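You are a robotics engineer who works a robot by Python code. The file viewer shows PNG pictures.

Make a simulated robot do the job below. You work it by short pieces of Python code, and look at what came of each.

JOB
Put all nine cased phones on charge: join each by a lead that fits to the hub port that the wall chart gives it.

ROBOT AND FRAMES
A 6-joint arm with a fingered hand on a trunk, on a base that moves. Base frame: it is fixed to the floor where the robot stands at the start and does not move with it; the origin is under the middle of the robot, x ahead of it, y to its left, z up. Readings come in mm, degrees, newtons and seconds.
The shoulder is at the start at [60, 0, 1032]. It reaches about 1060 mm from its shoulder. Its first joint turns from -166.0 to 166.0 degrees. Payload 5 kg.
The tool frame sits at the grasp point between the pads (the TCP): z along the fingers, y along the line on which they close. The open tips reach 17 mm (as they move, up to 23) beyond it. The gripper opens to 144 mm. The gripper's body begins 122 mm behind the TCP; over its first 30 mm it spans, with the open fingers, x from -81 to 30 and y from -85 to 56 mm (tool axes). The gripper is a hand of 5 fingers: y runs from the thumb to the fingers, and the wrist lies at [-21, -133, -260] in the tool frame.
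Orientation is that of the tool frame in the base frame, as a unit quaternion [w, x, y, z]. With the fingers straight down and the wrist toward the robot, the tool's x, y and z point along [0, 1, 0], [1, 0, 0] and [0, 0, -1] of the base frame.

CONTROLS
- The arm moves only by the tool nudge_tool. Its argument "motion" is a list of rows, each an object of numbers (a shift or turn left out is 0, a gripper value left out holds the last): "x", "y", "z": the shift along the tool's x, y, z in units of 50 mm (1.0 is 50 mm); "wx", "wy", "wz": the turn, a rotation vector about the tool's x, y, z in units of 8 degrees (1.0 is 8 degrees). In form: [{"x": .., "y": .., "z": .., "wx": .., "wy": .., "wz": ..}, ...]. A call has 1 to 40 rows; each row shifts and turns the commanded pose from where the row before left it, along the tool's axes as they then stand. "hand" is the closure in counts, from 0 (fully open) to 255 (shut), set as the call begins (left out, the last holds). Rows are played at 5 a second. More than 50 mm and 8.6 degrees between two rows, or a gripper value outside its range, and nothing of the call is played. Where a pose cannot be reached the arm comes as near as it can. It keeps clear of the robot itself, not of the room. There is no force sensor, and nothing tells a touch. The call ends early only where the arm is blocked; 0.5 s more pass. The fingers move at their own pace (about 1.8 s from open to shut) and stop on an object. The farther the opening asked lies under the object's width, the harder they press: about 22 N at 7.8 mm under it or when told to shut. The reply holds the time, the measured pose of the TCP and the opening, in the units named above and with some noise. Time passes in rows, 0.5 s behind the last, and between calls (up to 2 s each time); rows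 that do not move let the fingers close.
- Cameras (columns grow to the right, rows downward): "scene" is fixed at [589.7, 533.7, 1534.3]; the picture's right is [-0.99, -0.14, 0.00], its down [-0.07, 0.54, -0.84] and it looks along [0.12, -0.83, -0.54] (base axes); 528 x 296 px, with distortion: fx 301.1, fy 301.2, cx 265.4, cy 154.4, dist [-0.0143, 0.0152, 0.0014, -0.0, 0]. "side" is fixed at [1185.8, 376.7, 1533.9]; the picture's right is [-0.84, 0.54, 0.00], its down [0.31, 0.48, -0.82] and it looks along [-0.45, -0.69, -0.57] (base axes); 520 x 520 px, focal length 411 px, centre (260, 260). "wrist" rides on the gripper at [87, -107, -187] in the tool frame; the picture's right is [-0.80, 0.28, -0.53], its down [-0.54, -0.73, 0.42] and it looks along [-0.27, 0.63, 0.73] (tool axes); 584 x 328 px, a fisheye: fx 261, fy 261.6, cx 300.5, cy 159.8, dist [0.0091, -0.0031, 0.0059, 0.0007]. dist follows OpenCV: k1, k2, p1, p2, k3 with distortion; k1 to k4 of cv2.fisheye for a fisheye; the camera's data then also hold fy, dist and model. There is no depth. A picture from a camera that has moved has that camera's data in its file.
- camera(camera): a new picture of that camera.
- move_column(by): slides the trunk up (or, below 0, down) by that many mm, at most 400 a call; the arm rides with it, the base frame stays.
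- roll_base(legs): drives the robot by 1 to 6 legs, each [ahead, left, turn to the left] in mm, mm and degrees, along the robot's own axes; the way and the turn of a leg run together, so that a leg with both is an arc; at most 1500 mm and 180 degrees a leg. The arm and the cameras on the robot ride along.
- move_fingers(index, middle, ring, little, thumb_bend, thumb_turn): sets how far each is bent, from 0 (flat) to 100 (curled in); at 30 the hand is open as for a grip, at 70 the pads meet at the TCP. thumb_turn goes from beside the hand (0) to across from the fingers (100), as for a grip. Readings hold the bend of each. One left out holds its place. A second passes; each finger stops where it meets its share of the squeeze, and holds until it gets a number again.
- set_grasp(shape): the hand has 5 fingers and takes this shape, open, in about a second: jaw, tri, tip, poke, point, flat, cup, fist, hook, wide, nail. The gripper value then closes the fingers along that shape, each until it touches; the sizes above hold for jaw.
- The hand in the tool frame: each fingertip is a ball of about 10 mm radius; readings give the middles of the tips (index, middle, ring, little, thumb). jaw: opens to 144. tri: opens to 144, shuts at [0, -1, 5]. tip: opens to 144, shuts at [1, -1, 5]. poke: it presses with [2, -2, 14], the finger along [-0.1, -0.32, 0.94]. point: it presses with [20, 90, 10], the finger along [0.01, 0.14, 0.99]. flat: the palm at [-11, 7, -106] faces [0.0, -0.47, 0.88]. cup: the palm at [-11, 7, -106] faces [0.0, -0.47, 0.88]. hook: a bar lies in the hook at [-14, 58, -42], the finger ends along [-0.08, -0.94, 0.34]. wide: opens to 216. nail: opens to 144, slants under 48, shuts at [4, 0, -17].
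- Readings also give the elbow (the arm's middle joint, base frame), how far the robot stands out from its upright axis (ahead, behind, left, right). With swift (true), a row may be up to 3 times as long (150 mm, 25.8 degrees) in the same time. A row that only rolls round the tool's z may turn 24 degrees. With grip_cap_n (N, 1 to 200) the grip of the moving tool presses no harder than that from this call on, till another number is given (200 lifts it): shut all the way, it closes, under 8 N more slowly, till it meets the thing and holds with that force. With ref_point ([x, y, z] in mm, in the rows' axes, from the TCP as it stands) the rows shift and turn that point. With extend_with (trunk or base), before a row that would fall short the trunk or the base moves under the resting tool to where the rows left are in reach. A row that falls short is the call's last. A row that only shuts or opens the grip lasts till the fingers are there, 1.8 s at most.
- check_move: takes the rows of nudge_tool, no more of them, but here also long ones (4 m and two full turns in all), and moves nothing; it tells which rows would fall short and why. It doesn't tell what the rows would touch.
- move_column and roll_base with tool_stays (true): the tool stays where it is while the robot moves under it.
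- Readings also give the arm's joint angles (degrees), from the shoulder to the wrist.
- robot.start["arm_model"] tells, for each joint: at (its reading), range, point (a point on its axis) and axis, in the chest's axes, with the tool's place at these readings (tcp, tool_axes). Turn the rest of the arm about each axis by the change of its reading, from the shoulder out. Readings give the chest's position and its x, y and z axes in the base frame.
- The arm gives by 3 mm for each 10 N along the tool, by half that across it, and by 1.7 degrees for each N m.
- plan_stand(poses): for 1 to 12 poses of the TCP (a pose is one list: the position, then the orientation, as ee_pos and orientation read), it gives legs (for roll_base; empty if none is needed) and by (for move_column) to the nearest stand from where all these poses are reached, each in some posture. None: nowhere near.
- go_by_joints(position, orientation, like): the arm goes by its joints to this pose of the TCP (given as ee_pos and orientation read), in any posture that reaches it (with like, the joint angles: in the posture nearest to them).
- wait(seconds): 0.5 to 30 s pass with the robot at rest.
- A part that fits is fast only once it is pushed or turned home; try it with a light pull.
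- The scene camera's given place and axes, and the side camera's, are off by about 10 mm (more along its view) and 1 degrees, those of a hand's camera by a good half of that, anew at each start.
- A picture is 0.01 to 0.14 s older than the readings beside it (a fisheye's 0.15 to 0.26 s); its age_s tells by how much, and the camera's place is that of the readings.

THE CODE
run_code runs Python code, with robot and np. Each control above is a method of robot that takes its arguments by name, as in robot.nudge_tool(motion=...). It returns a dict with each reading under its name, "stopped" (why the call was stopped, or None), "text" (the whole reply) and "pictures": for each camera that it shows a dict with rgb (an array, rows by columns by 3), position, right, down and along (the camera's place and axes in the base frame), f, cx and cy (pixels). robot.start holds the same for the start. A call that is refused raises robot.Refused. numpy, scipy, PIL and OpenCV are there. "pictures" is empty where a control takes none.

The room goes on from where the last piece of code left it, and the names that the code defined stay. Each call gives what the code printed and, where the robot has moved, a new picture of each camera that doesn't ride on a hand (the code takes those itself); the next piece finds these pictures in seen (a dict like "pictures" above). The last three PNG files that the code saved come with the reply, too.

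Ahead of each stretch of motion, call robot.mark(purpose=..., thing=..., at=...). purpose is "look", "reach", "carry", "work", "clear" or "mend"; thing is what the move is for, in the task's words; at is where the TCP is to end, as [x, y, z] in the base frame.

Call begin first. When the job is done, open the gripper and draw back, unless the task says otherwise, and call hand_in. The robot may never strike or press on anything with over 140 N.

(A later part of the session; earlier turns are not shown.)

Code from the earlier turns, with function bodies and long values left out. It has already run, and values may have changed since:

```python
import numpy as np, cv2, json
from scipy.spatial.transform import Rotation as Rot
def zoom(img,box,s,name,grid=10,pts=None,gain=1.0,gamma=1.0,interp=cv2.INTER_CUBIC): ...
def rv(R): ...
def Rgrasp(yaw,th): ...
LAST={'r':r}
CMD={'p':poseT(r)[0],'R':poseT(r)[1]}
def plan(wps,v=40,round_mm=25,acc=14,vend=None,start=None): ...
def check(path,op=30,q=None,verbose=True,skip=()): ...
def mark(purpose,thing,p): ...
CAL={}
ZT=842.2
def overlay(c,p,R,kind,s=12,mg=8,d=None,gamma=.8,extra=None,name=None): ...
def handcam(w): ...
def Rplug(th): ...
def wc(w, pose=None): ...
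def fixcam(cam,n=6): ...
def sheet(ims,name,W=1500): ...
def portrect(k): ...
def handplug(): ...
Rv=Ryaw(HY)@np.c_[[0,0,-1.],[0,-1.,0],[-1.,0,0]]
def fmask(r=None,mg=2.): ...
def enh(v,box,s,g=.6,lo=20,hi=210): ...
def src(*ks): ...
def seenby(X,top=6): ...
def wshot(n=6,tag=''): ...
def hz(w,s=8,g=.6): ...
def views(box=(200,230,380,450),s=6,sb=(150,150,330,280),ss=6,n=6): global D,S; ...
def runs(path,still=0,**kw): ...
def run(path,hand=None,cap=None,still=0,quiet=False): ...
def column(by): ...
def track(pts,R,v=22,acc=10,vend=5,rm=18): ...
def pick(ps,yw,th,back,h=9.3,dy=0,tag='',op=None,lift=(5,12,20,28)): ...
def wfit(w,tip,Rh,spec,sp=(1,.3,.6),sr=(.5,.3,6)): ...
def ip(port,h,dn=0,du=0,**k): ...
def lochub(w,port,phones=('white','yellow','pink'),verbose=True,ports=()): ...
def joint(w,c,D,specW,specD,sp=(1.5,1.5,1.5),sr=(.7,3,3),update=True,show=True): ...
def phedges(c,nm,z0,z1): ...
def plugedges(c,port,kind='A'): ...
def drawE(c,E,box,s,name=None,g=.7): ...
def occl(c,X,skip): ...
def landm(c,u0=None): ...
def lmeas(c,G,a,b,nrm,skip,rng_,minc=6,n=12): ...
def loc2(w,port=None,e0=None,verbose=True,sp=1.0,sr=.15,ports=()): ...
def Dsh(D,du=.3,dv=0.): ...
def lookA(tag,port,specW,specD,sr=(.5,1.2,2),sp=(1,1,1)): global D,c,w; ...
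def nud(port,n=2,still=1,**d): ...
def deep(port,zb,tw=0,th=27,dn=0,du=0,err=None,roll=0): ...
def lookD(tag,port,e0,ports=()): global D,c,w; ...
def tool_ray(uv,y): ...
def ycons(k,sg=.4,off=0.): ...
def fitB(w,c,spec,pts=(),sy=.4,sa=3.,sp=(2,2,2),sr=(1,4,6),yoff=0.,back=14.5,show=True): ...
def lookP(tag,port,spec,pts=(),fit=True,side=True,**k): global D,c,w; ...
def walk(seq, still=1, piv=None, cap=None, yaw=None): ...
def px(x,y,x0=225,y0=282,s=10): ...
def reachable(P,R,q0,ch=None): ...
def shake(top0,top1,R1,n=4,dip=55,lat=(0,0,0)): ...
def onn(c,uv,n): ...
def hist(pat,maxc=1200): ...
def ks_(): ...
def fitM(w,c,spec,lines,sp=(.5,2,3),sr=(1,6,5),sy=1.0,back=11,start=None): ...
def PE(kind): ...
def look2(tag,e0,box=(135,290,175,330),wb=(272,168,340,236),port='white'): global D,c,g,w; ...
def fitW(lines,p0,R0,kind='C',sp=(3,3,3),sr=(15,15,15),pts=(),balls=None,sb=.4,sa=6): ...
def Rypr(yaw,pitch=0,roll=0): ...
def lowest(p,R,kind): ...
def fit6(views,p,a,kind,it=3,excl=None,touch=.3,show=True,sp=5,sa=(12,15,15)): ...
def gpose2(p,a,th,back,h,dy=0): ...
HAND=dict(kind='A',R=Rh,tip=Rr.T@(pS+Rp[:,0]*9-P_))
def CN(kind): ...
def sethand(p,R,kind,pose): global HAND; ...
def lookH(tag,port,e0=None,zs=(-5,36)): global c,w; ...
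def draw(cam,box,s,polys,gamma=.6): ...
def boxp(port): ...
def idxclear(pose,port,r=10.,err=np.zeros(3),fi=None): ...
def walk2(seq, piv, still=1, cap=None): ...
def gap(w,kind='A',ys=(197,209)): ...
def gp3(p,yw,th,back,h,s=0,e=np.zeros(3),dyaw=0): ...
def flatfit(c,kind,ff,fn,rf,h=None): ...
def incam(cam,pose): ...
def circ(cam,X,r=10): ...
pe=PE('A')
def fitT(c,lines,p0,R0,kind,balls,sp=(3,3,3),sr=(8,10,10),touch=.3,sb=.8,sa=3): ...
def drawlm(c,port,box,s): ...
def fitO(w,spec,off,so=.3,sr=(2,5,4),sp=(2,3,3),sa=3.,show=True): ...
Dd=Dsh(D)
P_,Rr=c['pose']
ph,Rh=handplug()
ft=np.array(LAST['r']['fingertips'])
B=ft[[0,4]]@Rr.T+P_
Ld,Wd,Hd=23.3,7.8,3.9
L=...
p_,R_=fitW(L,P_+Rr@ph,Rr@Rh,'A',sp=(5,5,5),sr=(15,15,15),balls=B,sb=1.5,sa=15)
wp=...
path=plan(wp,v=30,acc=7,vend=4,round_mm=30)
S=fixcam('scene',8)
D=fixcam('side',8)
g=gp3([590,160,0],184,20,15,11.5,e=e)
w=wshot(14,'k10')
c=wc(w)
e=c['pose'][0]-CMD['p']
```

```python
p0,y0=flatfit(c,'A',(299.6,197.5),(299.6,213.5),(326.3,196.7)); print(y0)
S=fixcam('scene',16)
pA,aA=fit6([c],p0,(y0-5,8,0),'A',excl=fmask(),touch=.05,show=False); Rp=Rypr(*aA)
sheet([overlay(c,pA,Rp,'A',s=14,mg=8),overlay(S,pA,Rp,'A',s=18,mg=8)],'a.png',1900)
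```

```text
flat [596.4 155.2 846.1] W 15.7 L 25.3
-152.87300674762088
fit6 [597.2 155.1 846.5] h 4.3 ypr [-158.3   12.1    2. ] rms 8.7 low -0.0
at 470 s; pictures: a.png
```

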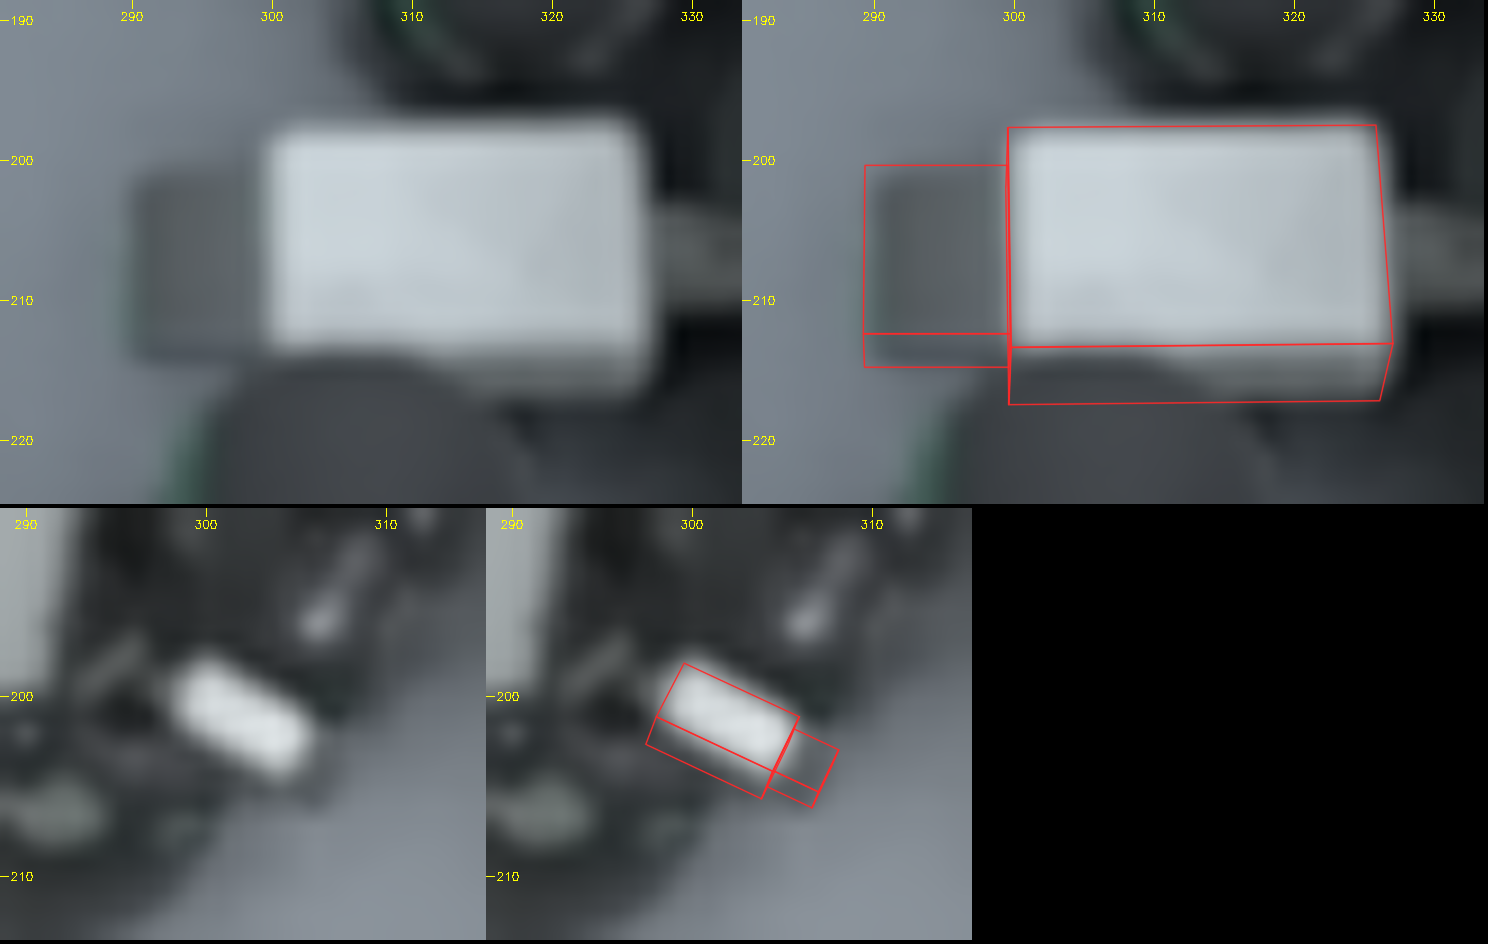

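```python
gc=pA-Rp[:,0]*16.8; print(gc[2]-ZT)
g=gp3(gc,aA[0]-2,14,0,9.4,s=1.2,e=np.array([e[0],e[1],-1.2])); print(g[0]-CMD['p'])
path=plan([g],v=18,acc=9); check(path,22)
mark('reach','hub plug of the lead for the pink phone',g[0])
run(path,still=1,quiet=True); run([],hand=255,cap=6,still=4)
w=wshot(14,'k11'); c=wc(w); print(c['pose'][0]-CMD['p']); sethand(pA,Rp,'A',c['pose']); ph,Rh=handplug()
sheet([overlay(handcam(w),ph,Rh,'A',s=16,mg=8,gamma=.7)],'a.png',1900)
```

```text
7.761821896452034
[ 8.93  1.55 -1.76]
rows 7 ikerr 0.0 qend [  51.   24.  110. -128.  -96.   79.] qmin [  51.   24.  110. -128.  -96.   79.] qmax [  55.   24.  111. -124.  -94.   88.] dq [1. 0. 0. 1. 0. 2.]
  clear {'table': (-1.8, 0, 6)}
t 473.2 at [611.15 161.69 833.5 ] err [-1.42 -0.66 -2.03] rot [ 0.13  0.55 -0.01] w 12.5 tips [3.9, 15.0, -15.4] [2.8, -18.1, -18.6] q [  51.   25.  109. -128.  -96.   79.] cz 1031.1
[-1.71 -1.31 -1.47]
tip [25.52 -1.21 -4.24] rot [2.  6.6 1.9] pinch [  5.   -0.4 -14.5]
at 473 s; pictures: scene, side, a.png
```

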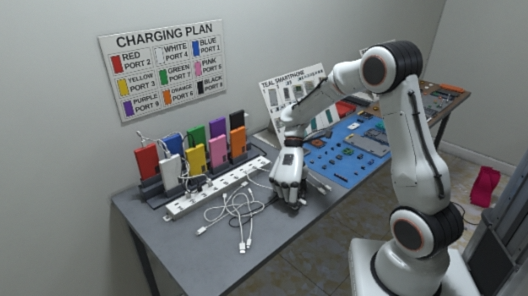

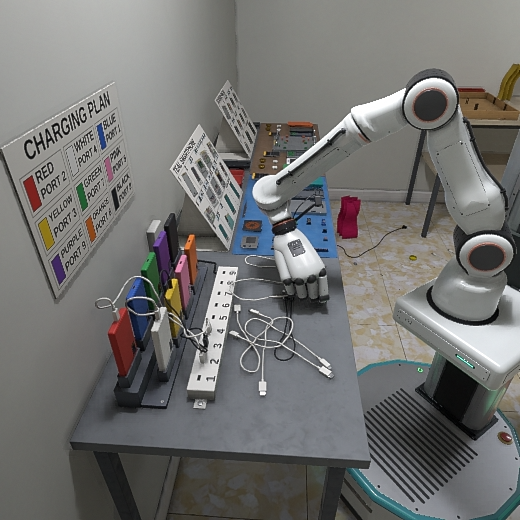

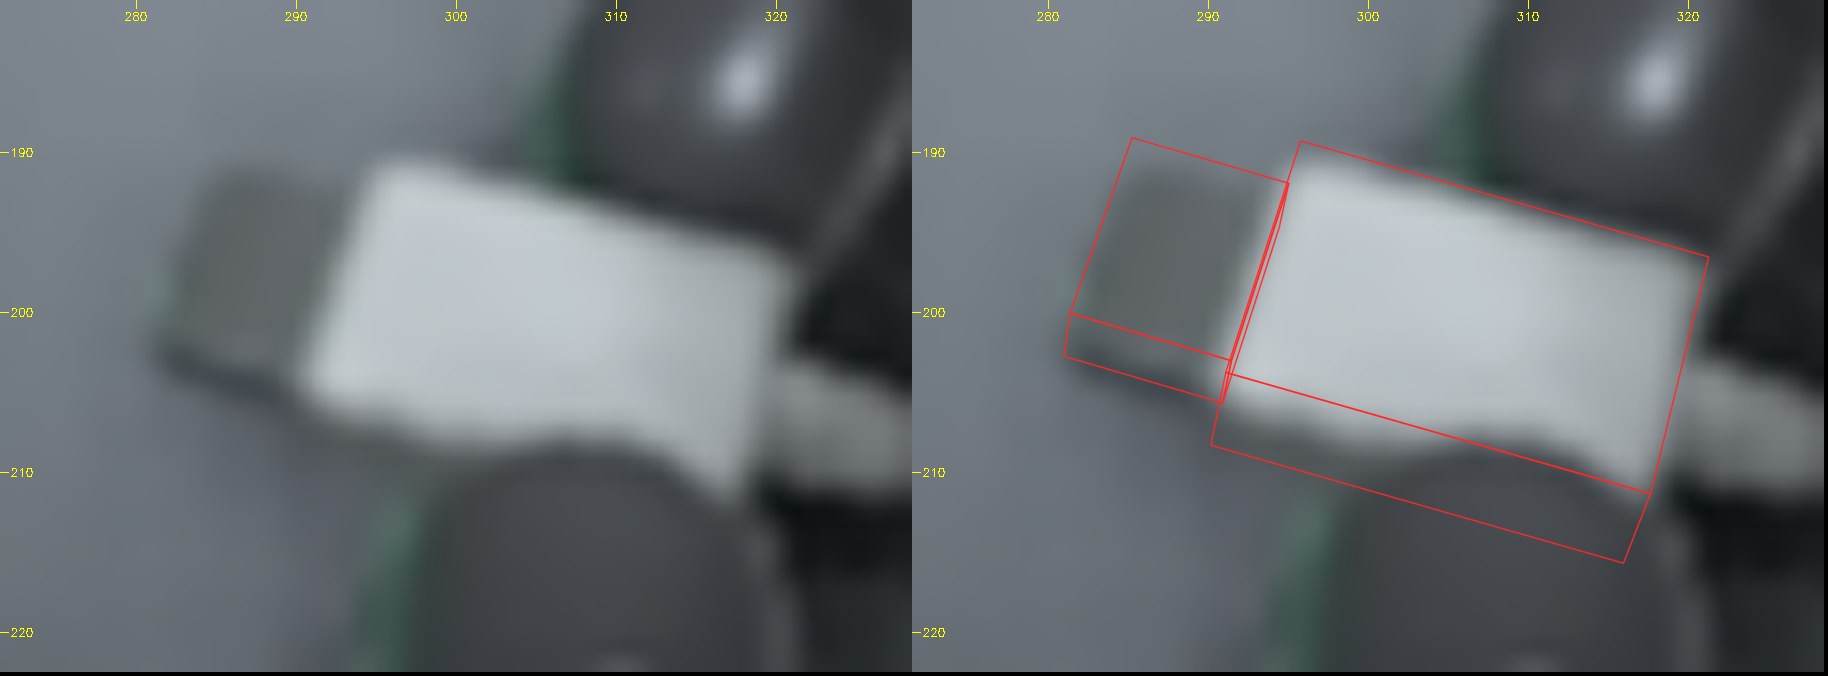

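```python
run([],cap=14,still=2,quiet=True)
w=wshot(14,'k12'); c=wc(w); pB,aB=fit6([c],pA,aA+[1.5,1,0],'A',excl=fmask(),touch=.05,show=False); sethand(pB,Rypr(*aB),'A',c['pose']); ph,Rh=handplug(); im0=overlay(handcam(w),ph,Rh,'A',s=12,mg=8,gamma=.7)
ft=np.array(w['r']['fingertips']); print(((ft[[0,4]]-ph)@Rh).round(1),w['r']['gripper_width'])
assert abs(aB[1]-12)<7 and abs(aB[2])<7
ERR=np.array([-3.2,1.6,-1.8]); g=ip('h5',6,tw=7); print([tuple(map(float,idxclear(ip('h5',h,tw=7),'h4',err=ERR,fi=ft[0]))) for h in(6,1,-4)])
p0=CMD['p']; wp=[(p0+[0,0,25],CMD['R']),(np.array([665,200,950.]),Rgrasp(194,-20)),(np.array([770,270,975.]),Rgrasp(191,-50)),ip('h5',42,dn=-12,tw=8),g]
path=plan(wp,v=30,acc=7,vend=4,round_mm=30); check(path,10)
mark('carry','hub plug of the lead for the pink phone to port 5',ip('h5',0)[0])
run(path,still=1)
RV=[]; lookH('h5e','h5',zs=(-5,42)); sheet([im0],'b.png')
```

```text
fit6 [597.7 152.8 847.1] h 4.9 ypr [-158.4   17.7    0.5] rms 6.7 low -0.0
tip [25.62 -3.46 -3.51] rot [ 0.5 12.2  1.9] pinch [  6.2  -2.7 -15.8]
[[-14.5 -18.   -0.5]
 [-17.1  15.5   1.1]] 10.4
[(3.4, 0.9), (-0.8, -0.9), (-4.2, -1.0)]
rows 22 ikerr 0.0 qend [ 44.  21. 121. -63. -59. -10.] qmin [  44.   -2.  110. -127.  -98.  -10.] qmax [ 56.  23. 130. -63. -59.  80.] dq [2. 4. 2. 6. 4. 8.]
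  clear {'table': (5.0, 0, 0), 'hub': (17.6, 14, 21), 'front': (51.0, 11, 21), 'rack': (44.3, 11, 21), 'plate': (48.8, 14, 21)}
t 479.0 at [884.09 299.72 894.7 ] err [-0.18  1.71 -5.03] rot [-0.08  0.64 -0.06] w 9.9 tips [4.3, 14.5, -16.2] [3.8, -18.1, -18.7] q [ 44.  21. 120. -64. -58.  -9.] cz 1031.1
h5e err [-1.81  1.36 -2.1 ] sd [0.36 0.33 0.17] read [-0.2  1.7 -5. ] w 9.9 [  4.3  14.5 -16.2] [  3.8 -18.1 -18.7] balls [[0.0, 16.9, 31.2], [2.1, -15.8, 31.9]]
tip-socket [ 1.23 -0.26  5.83] lat -0.96 along 0.82 plug rot [-0.   0.4  7. ]
at 479 s; pictures: scene, side, a.png, b.png
```

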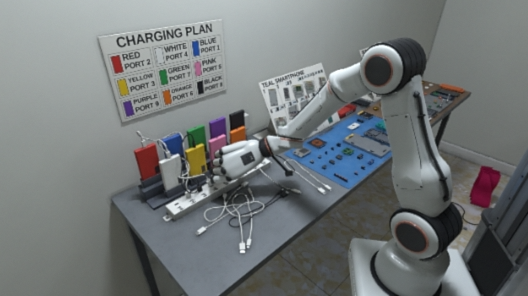

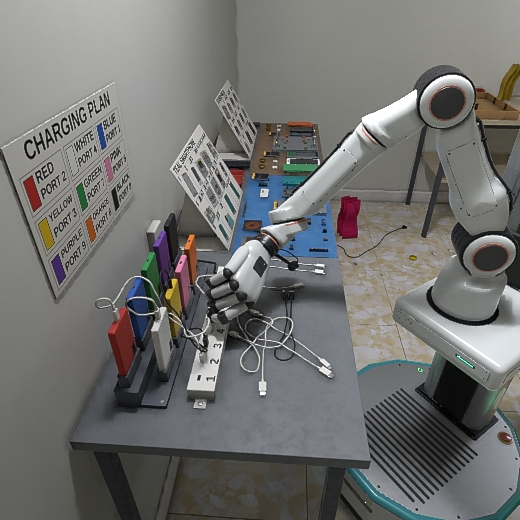

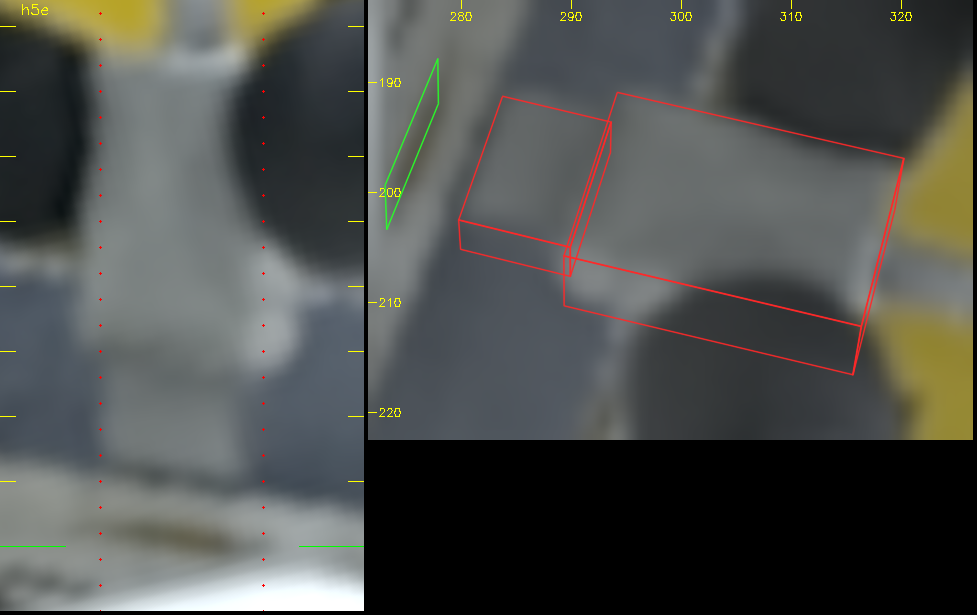

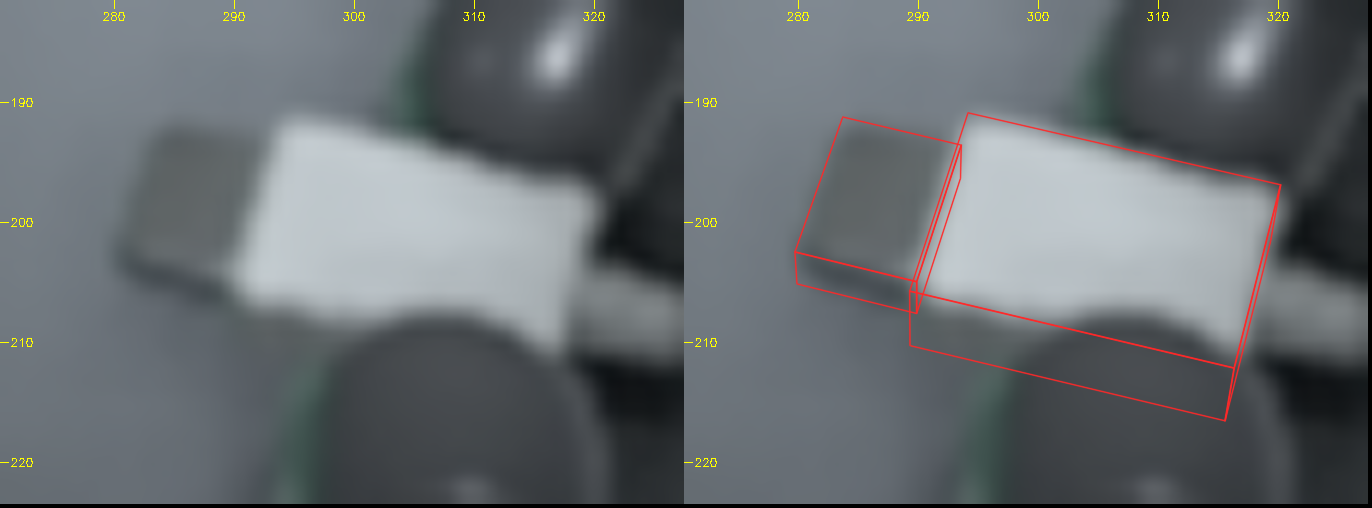

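```python
HAND['R']=Rot.from_rotvec(np.radians([0,2.5,0])).as_matrix()@HAND['R']; print(np.degrees(rv(Rplug(20).T@HAND['R'])).round(1))
ERR=np.array([-2.0,1.5,-2.0])
run([ip('h5',4,tw=7),ip('h5',2.2,tw=6.5),ip('h5',1.3,tw=6)],still=1,quiet=True)
lookH('h5f','h5',zs=(-5,42)); D=fixcam('side',24); P_,Rr=c['pose']; ph,Rh=handplug()
sheet([overlay(Dsh(D),P_+Rr@ph,Rr@Rh,'A',s=22,mg=8,extra=[portrect('h5')],gamma=.6)],'b.png',1900)
```

```text
[0.4 9.7 1.9]
h5f err [-1.89  1.01 -2.31] sd [0.42 0.34 0.16] read [-1.  -0.5 -3.5] w 9.8 [  4.1  13.4 -15.7] [  3.8 -18.1 -18.7] balls [[-1.5, 15.4, 26.4], [-0.6, -16.2, 27.1]]
tip-socket [-0.04 -0.51  1.11] lat -0.39 along -0.34 plug rot [0.1 0.5 6.2]
at 480 s; pictures: scene, side, a.png, b.png
```

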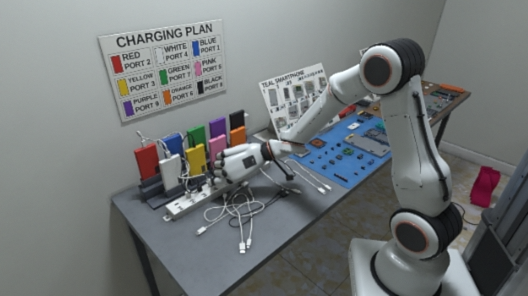

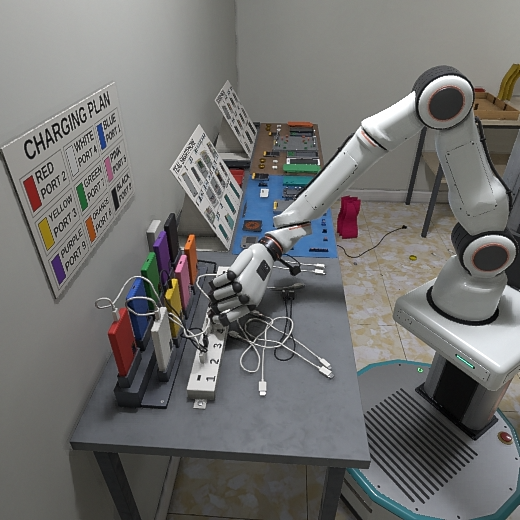

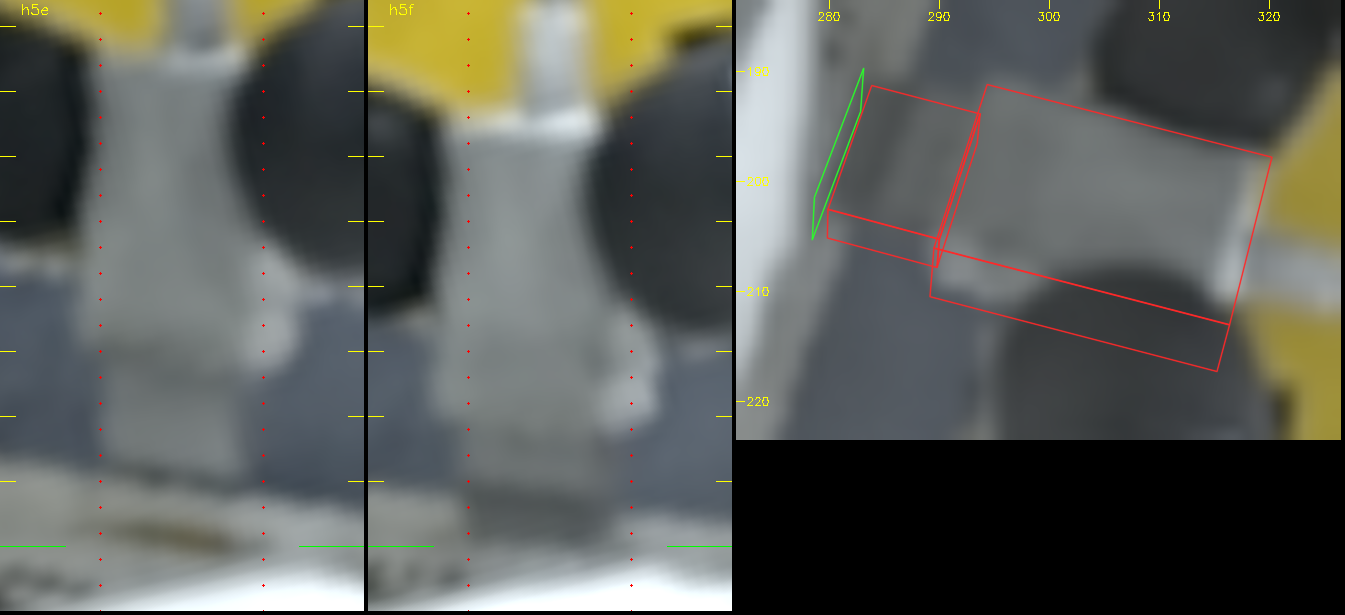

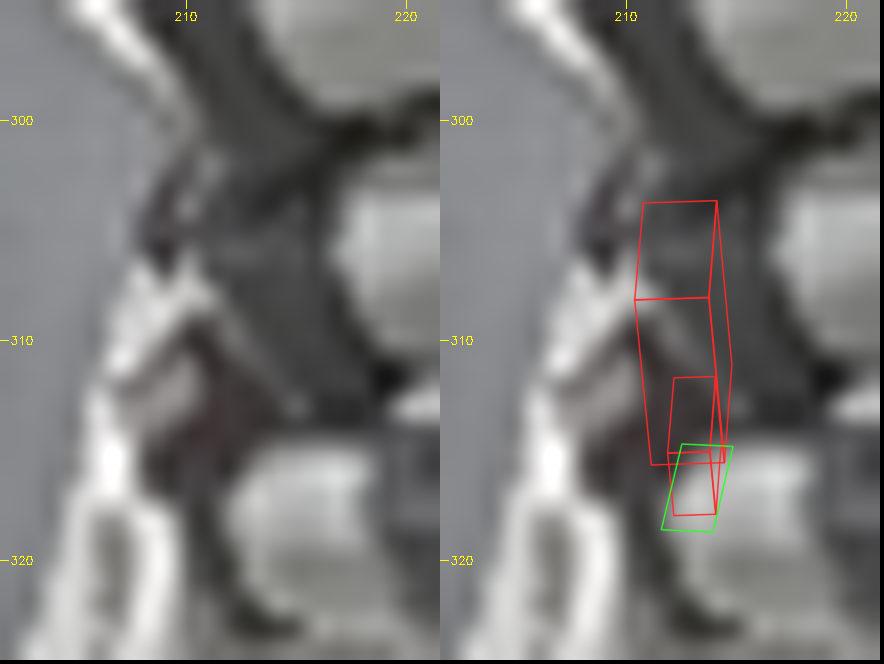

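```python
mark('work','hub plug into port 5',ip('h5',-9)[0])
run([ip('h5',.4,tw=5.5),ip('h5',-.8,tw=5),ip('h5',-1.8,tw=4),ip('h5',-2.6,tw=4)],still=1,quiet=True)
lookH('h5g','h5',zs=(-5,42))
```

```text
h5g err [-1.89  1.71 -1.07] sd [0.39 0.34 0.16] read [-1.1  0.2 -2.4] w 10.6 [  5.1  14.  -16.1] [  3.8 -18.1 -18.7] balls [[-1.8, 16.8, 23.0], [-1.1, -15.4, 24.4]]
tip-socket [ 0.02  0.17 -1.58] lat 0.13 along 0.11 plug rot [-0.   0.3  4.1]
at 482 s; pictures: scene, side, a.png
```

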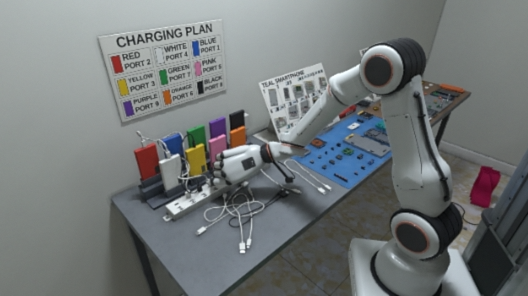

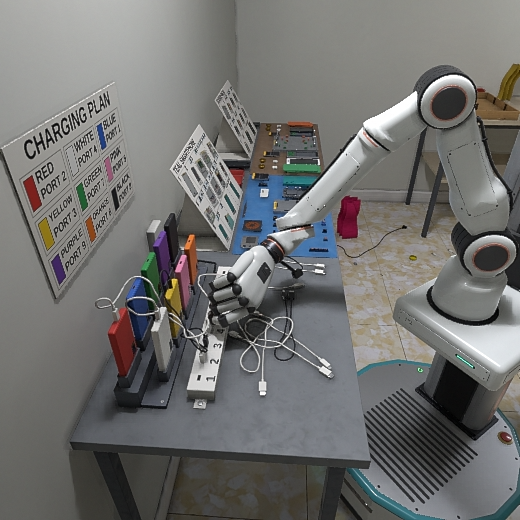

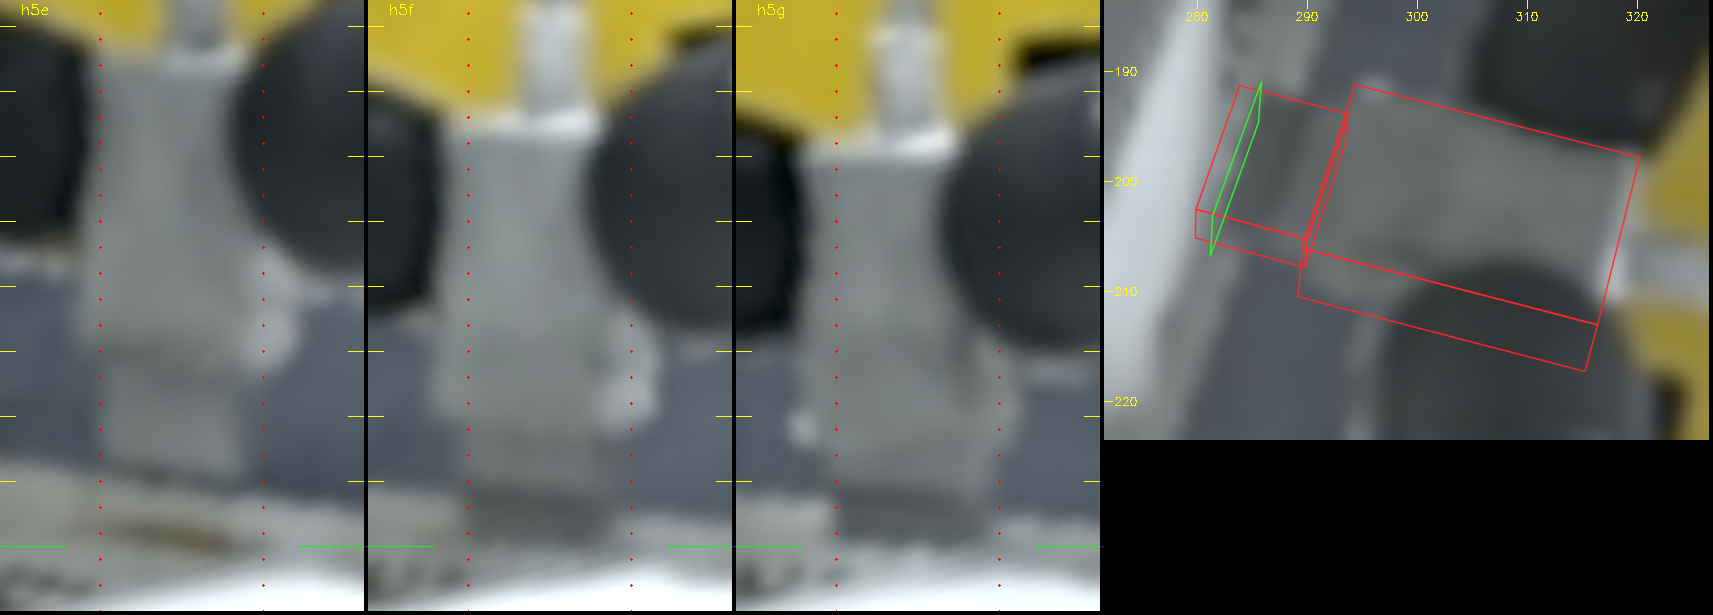

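```python
piv=CAL['X']['h5']-c['err']
walk([(-.6,-2,0,0,0),(-1.2,-4,0,0,0),(-1.8,-1,0,0,0),(-2.3,2.5,0,0,0),(-2.8,-1,0,0,0),(-3.3,-4,0,0,0),(-3.7,-1,0,0,0)],piv=piv,still=1,cap=200)
lookH('h5h','h5',[-2,1.5,.5],zs=(-5,42))
```

```text
h5h err [-1.43  0.76  0.2 ] sd [0.47 0.34 0.16] read [-0.3 -0.1 -1.5] w 10.5 [  4.4  13.6 -16.2] [  3.1 -17.2 -18.6] balls [[-0.7, 15.4, 21.3], [-0.6, -15.5, 22.4]]
tip-socket [ 0.47 -0.63 -4.04] lat -0.78 along 0.04 plug rot [0.3 0.3 3. ]
at 484 s; pictures: scene, side, a.png
```

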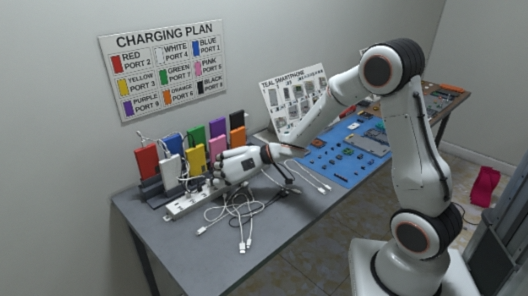

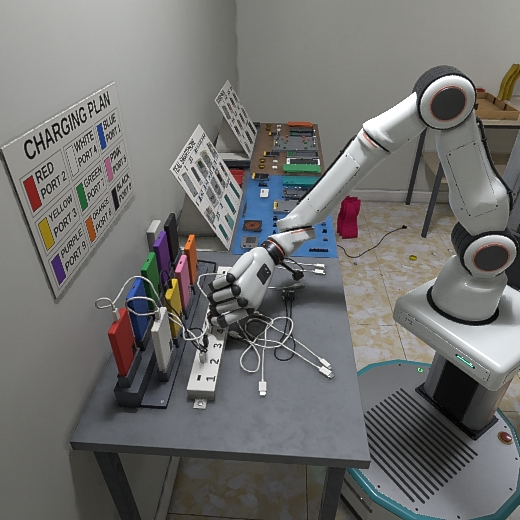

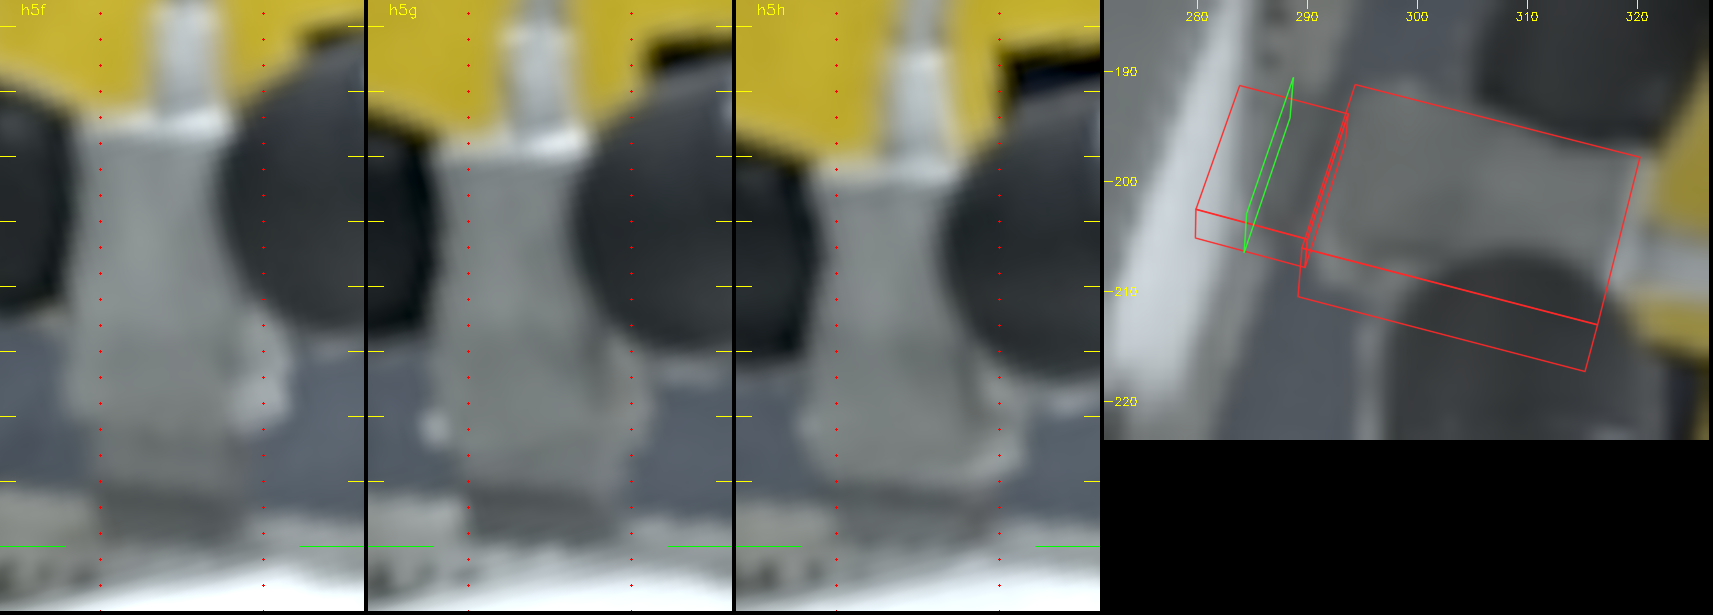

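```python
piv=CAL['X']['h5']+[0,0,20]-c['err']
walk([(-.6,2,.5,0,0),(-1.2,4,1,0,.2),(-1.8,1,1.5,0,.3),(-2.3,-3,2,0,.3),(-2.8,0,2,0,.3),(-3.3,4,2,0,.3),(-3.7,1,2,0,.3),(-4,-2,2,0,.3),(-4,0,2,0,.3)],piv=piv,still=1)
lookH('h5i','h5',[-1.5,1,1.5],zs=(-5,42)); print(idxclear(c['pose'],'h4',fi=LAST['r']['fingertips'][0]))
```

```text
h5i err [-1.27  0.52  1.75] sd [0.45 0.34 0.15] read [-1.8 -0.3 -0.7] w 10.4 [  4.4  13.6 -16.2] [  3.1 -17.2 -18.6] balls [[-0.5, 15.5, 19.3], [-0.5, -15.4, 19.6]]
tip-socket [ 0.6   0.13 -6.48] lat -0.22 along 0.57 plug rot [1.9 0.3 2.9]
(np.float64(-4.5), np.float64(-2.7))
at 486 s; pictures: scene, side, a.png
```

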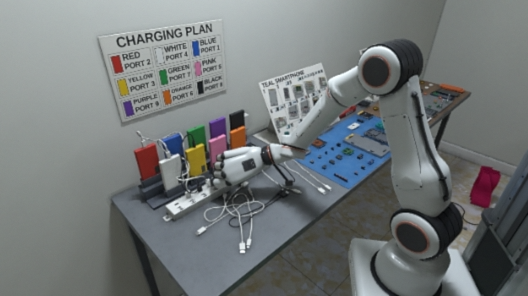

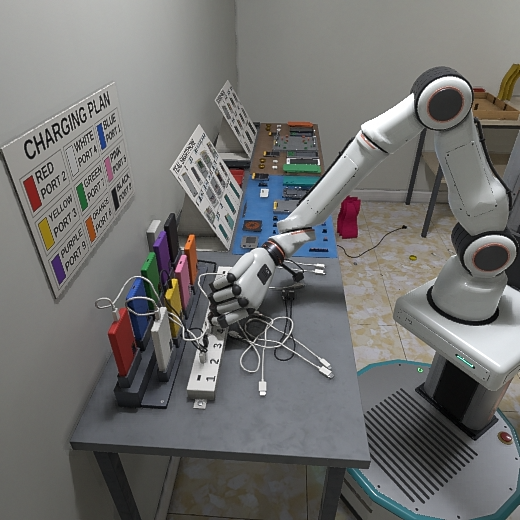

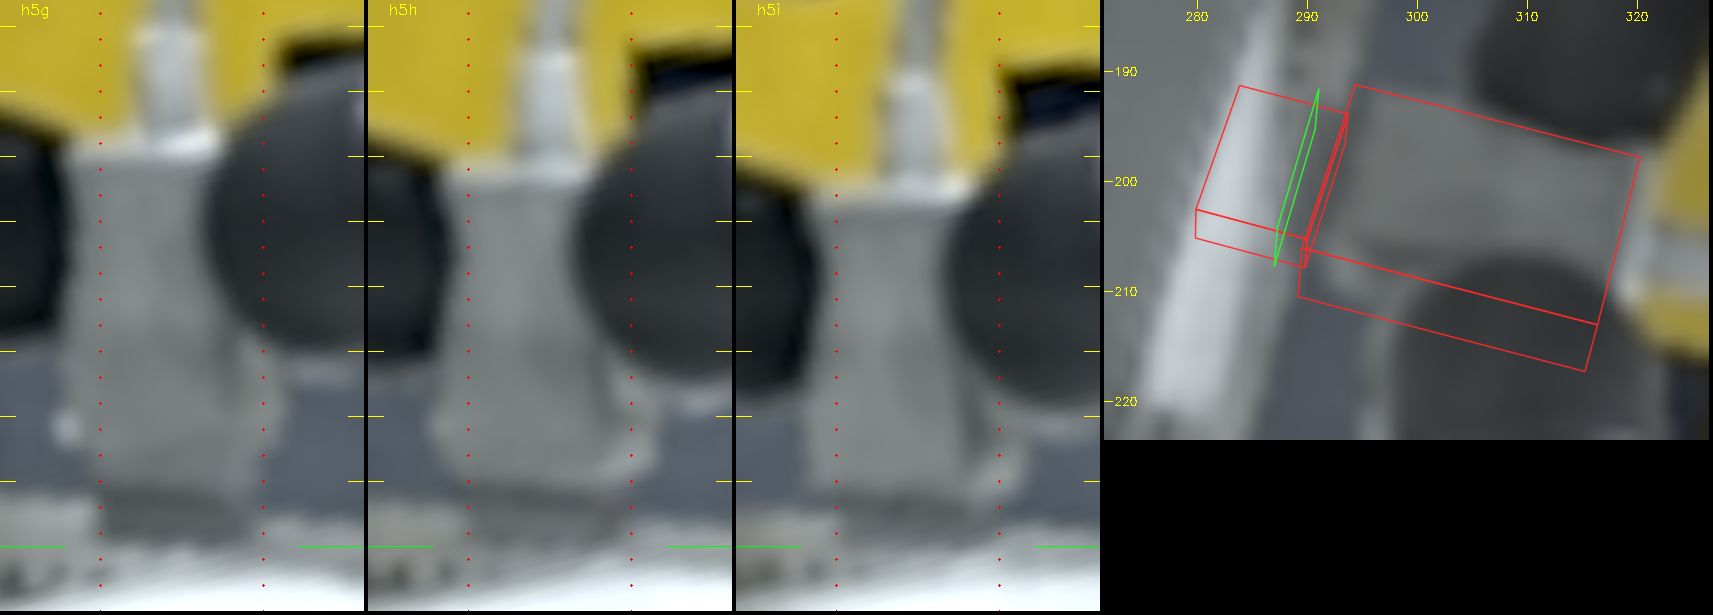

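```python
ERR=np.array([-2.0,1.0,-2.0])
run([(CMD['p']+[0,0,2],CMD['R']),(CMD['p']+[0,0,3.5],CMD['R'])],quiet=True)
run([],hand=220,still=1,quiet=True)
g=deep('h5',21.5,tw=3,th=28,dn=-5.5,du=1.0,err=ERR); run(plan([g],v=10,acc=6),quiet=True)
run([],hand=255,cap=200,still=2,quiet=True)
sethand(CAL['X']['h5']+[0,0,4.5],Rv,'A',(g[0]+ERR,g[1]))
lookH('h5j','h5',zs=(-5,42))
```

```text
tip [24.   -1.25  0.02] rot [ 3.   8.  -0.2] pinch [  3.7  -1.3 -10.8]
h5j err [-2.07  0.72 -2.52] sd [0.4  0.33 0.17] read [-0.5  0.3 -3.6] w 10.6 [  4.4  15.2 -15.8] [  2.9 -16.5 -18.1] balls [[-5.6, 15.9, 19.8], [-5.4, -15.8, 22.2]]
tip-socket [-0.16 -0.29 -4.97] lat -0.16 along -0.29 plug rot [0.  0.3 0.1]
at 491 s; pictures: scene, side, a.png
```

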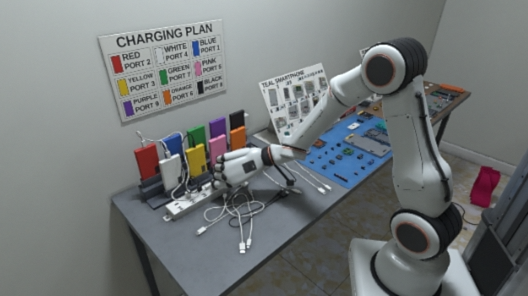

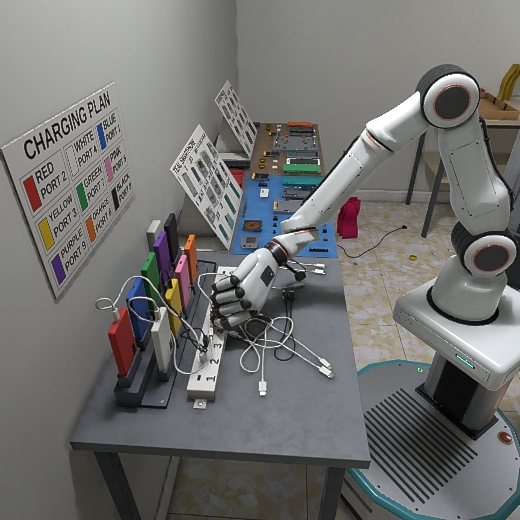

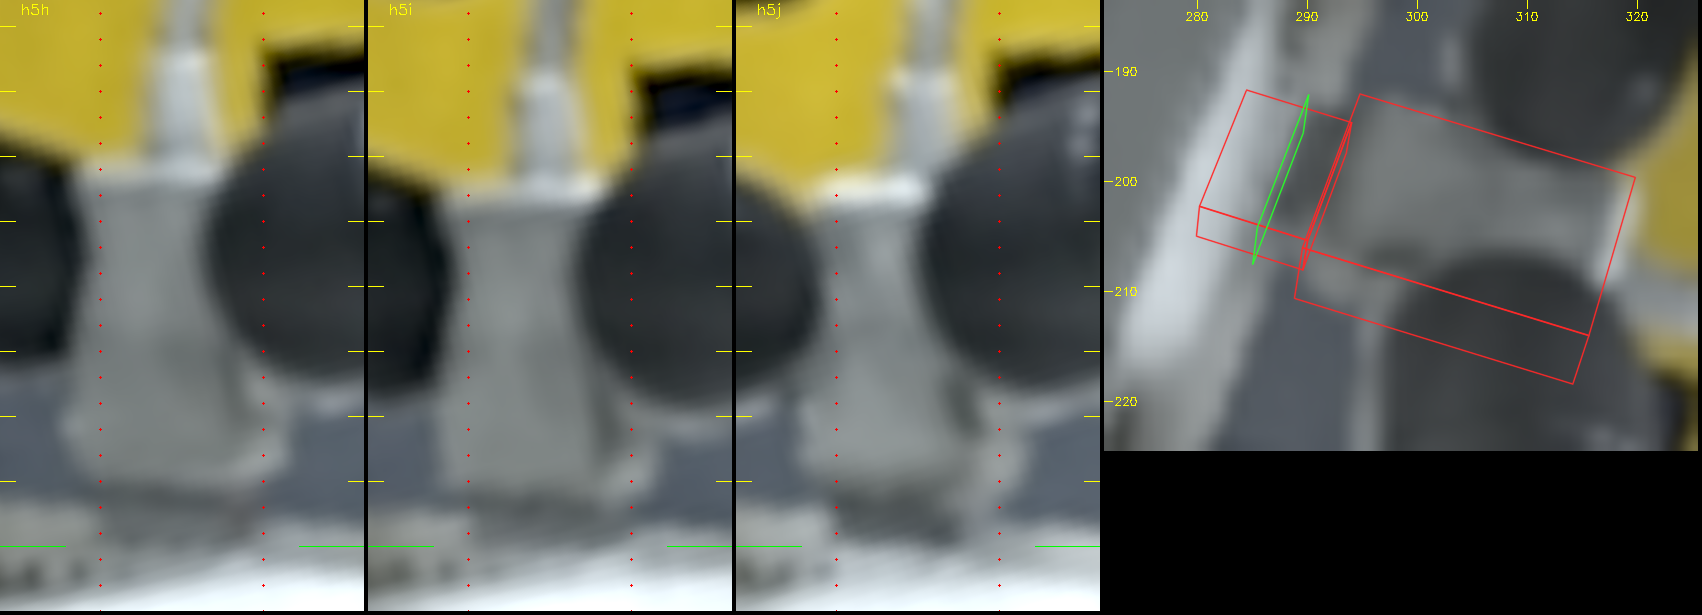

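```python
piv=CAL['X']['h5']+[0,0,20]-c['err']
walk([(-1.5,0,0,0,0),(-2.8,-2,.3,0,0),(-3.8,-4.5,.6,0,0),(-4.6,0,1,0,0),(-5.3,4,1.3,0,0),(-5.9,0,1.6,0,0),(-6.5,-4.5,2,0,0),(-7.1,0,2,0,0),(-7.7,4,2,0,0),(-8.2,0,2,0,0),(-8.7,-4,2,0,0),(-9,0,2,0,0)],piv=piv,still=1)
lookH('h5k','h5',[-2,1,2],zs=(-5,42)); print(idxclear(c['pose'],'h4',fi=LAST['r']['fingertips'][0]))
```

```text
h5k err [-2.35  2.04  1.24] sd [0.43 0.35 0.16] read [-1.2  1.8 -0.1] w 11.1 [  4.4  15.2 -15.8] [  2.7 -15.6 -19. ] balls [[-5.9, 17.2, 15.1], [-6.4, -13.7, 17.0]]
tip-socket [ -0.45   1.92 -10.23] lat 1.86 along 0.65 plug rot [2.1 0.2 0.1]
(np.float64(-1.6), np.float64(2.1))
at 494 s; pictures: scene, side, a.png
```

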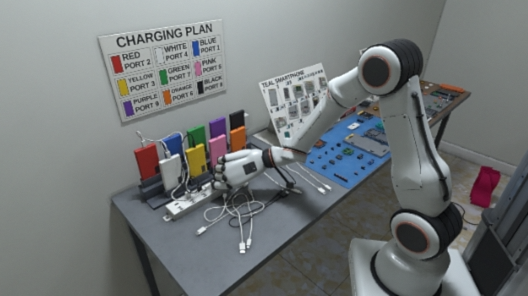

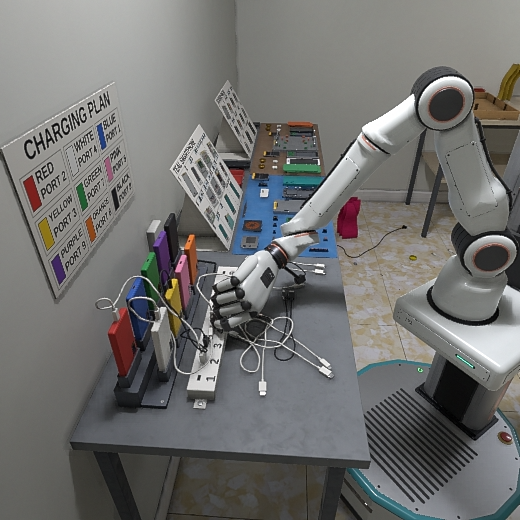

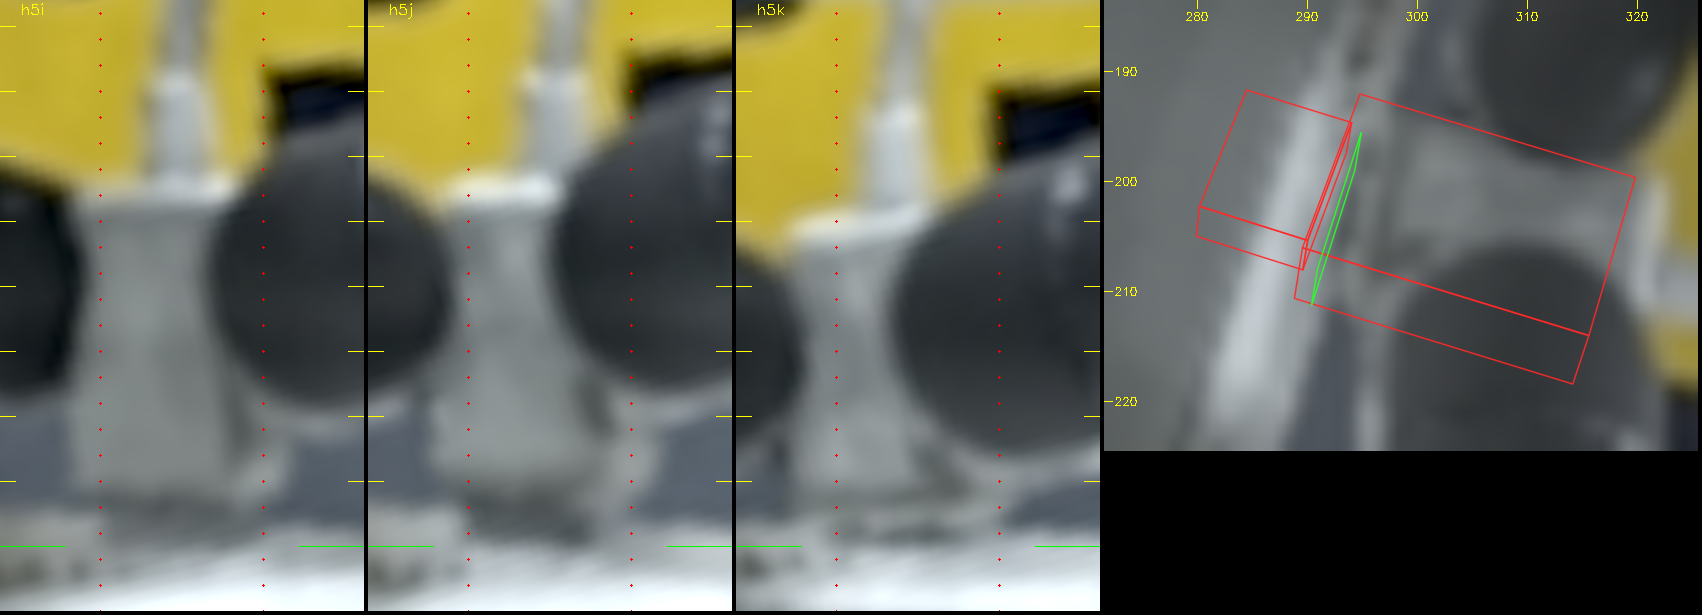

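```python
piv=CAL['X']['h5']+[0,0,16]-c['err']
walk([(-.5,3,0,0,-.5),(-1.1,5,0,0,-1),(-1.6,1,0,0,-1.2),(-2.1,-4,0,0,-1.2),(-2.6,0,0,0,-1.2),(-3.1,4,0,0,-1.2),(-3.5,0,0,0,-1.2),(-3.9,-3,0,0,-1.2),(-4.2,0,0,0,-1.2)],piv=piv,still=1)
lookH('h5l','h5',[-2,1.5,3],zs=(-5,42))
```

```text
h5l err [-1.21  0.76  2.7 ] sd [0.43 0.35 0.16] read [-1.   1.7  1.9] w 11.2 [  4.4  15.2 -15.8] [  2.7 -15.6 -19. ] balls [[-4.8, 14.7, 12.3], [-5.3, -16.2, 14.2]]
tip-socket [  0.77  -0.55 -13.01] lat -0.88 along 0.35 plug rot [2.1 0.  0.1]
at 496 s; pictures: scene, side, a.png
```

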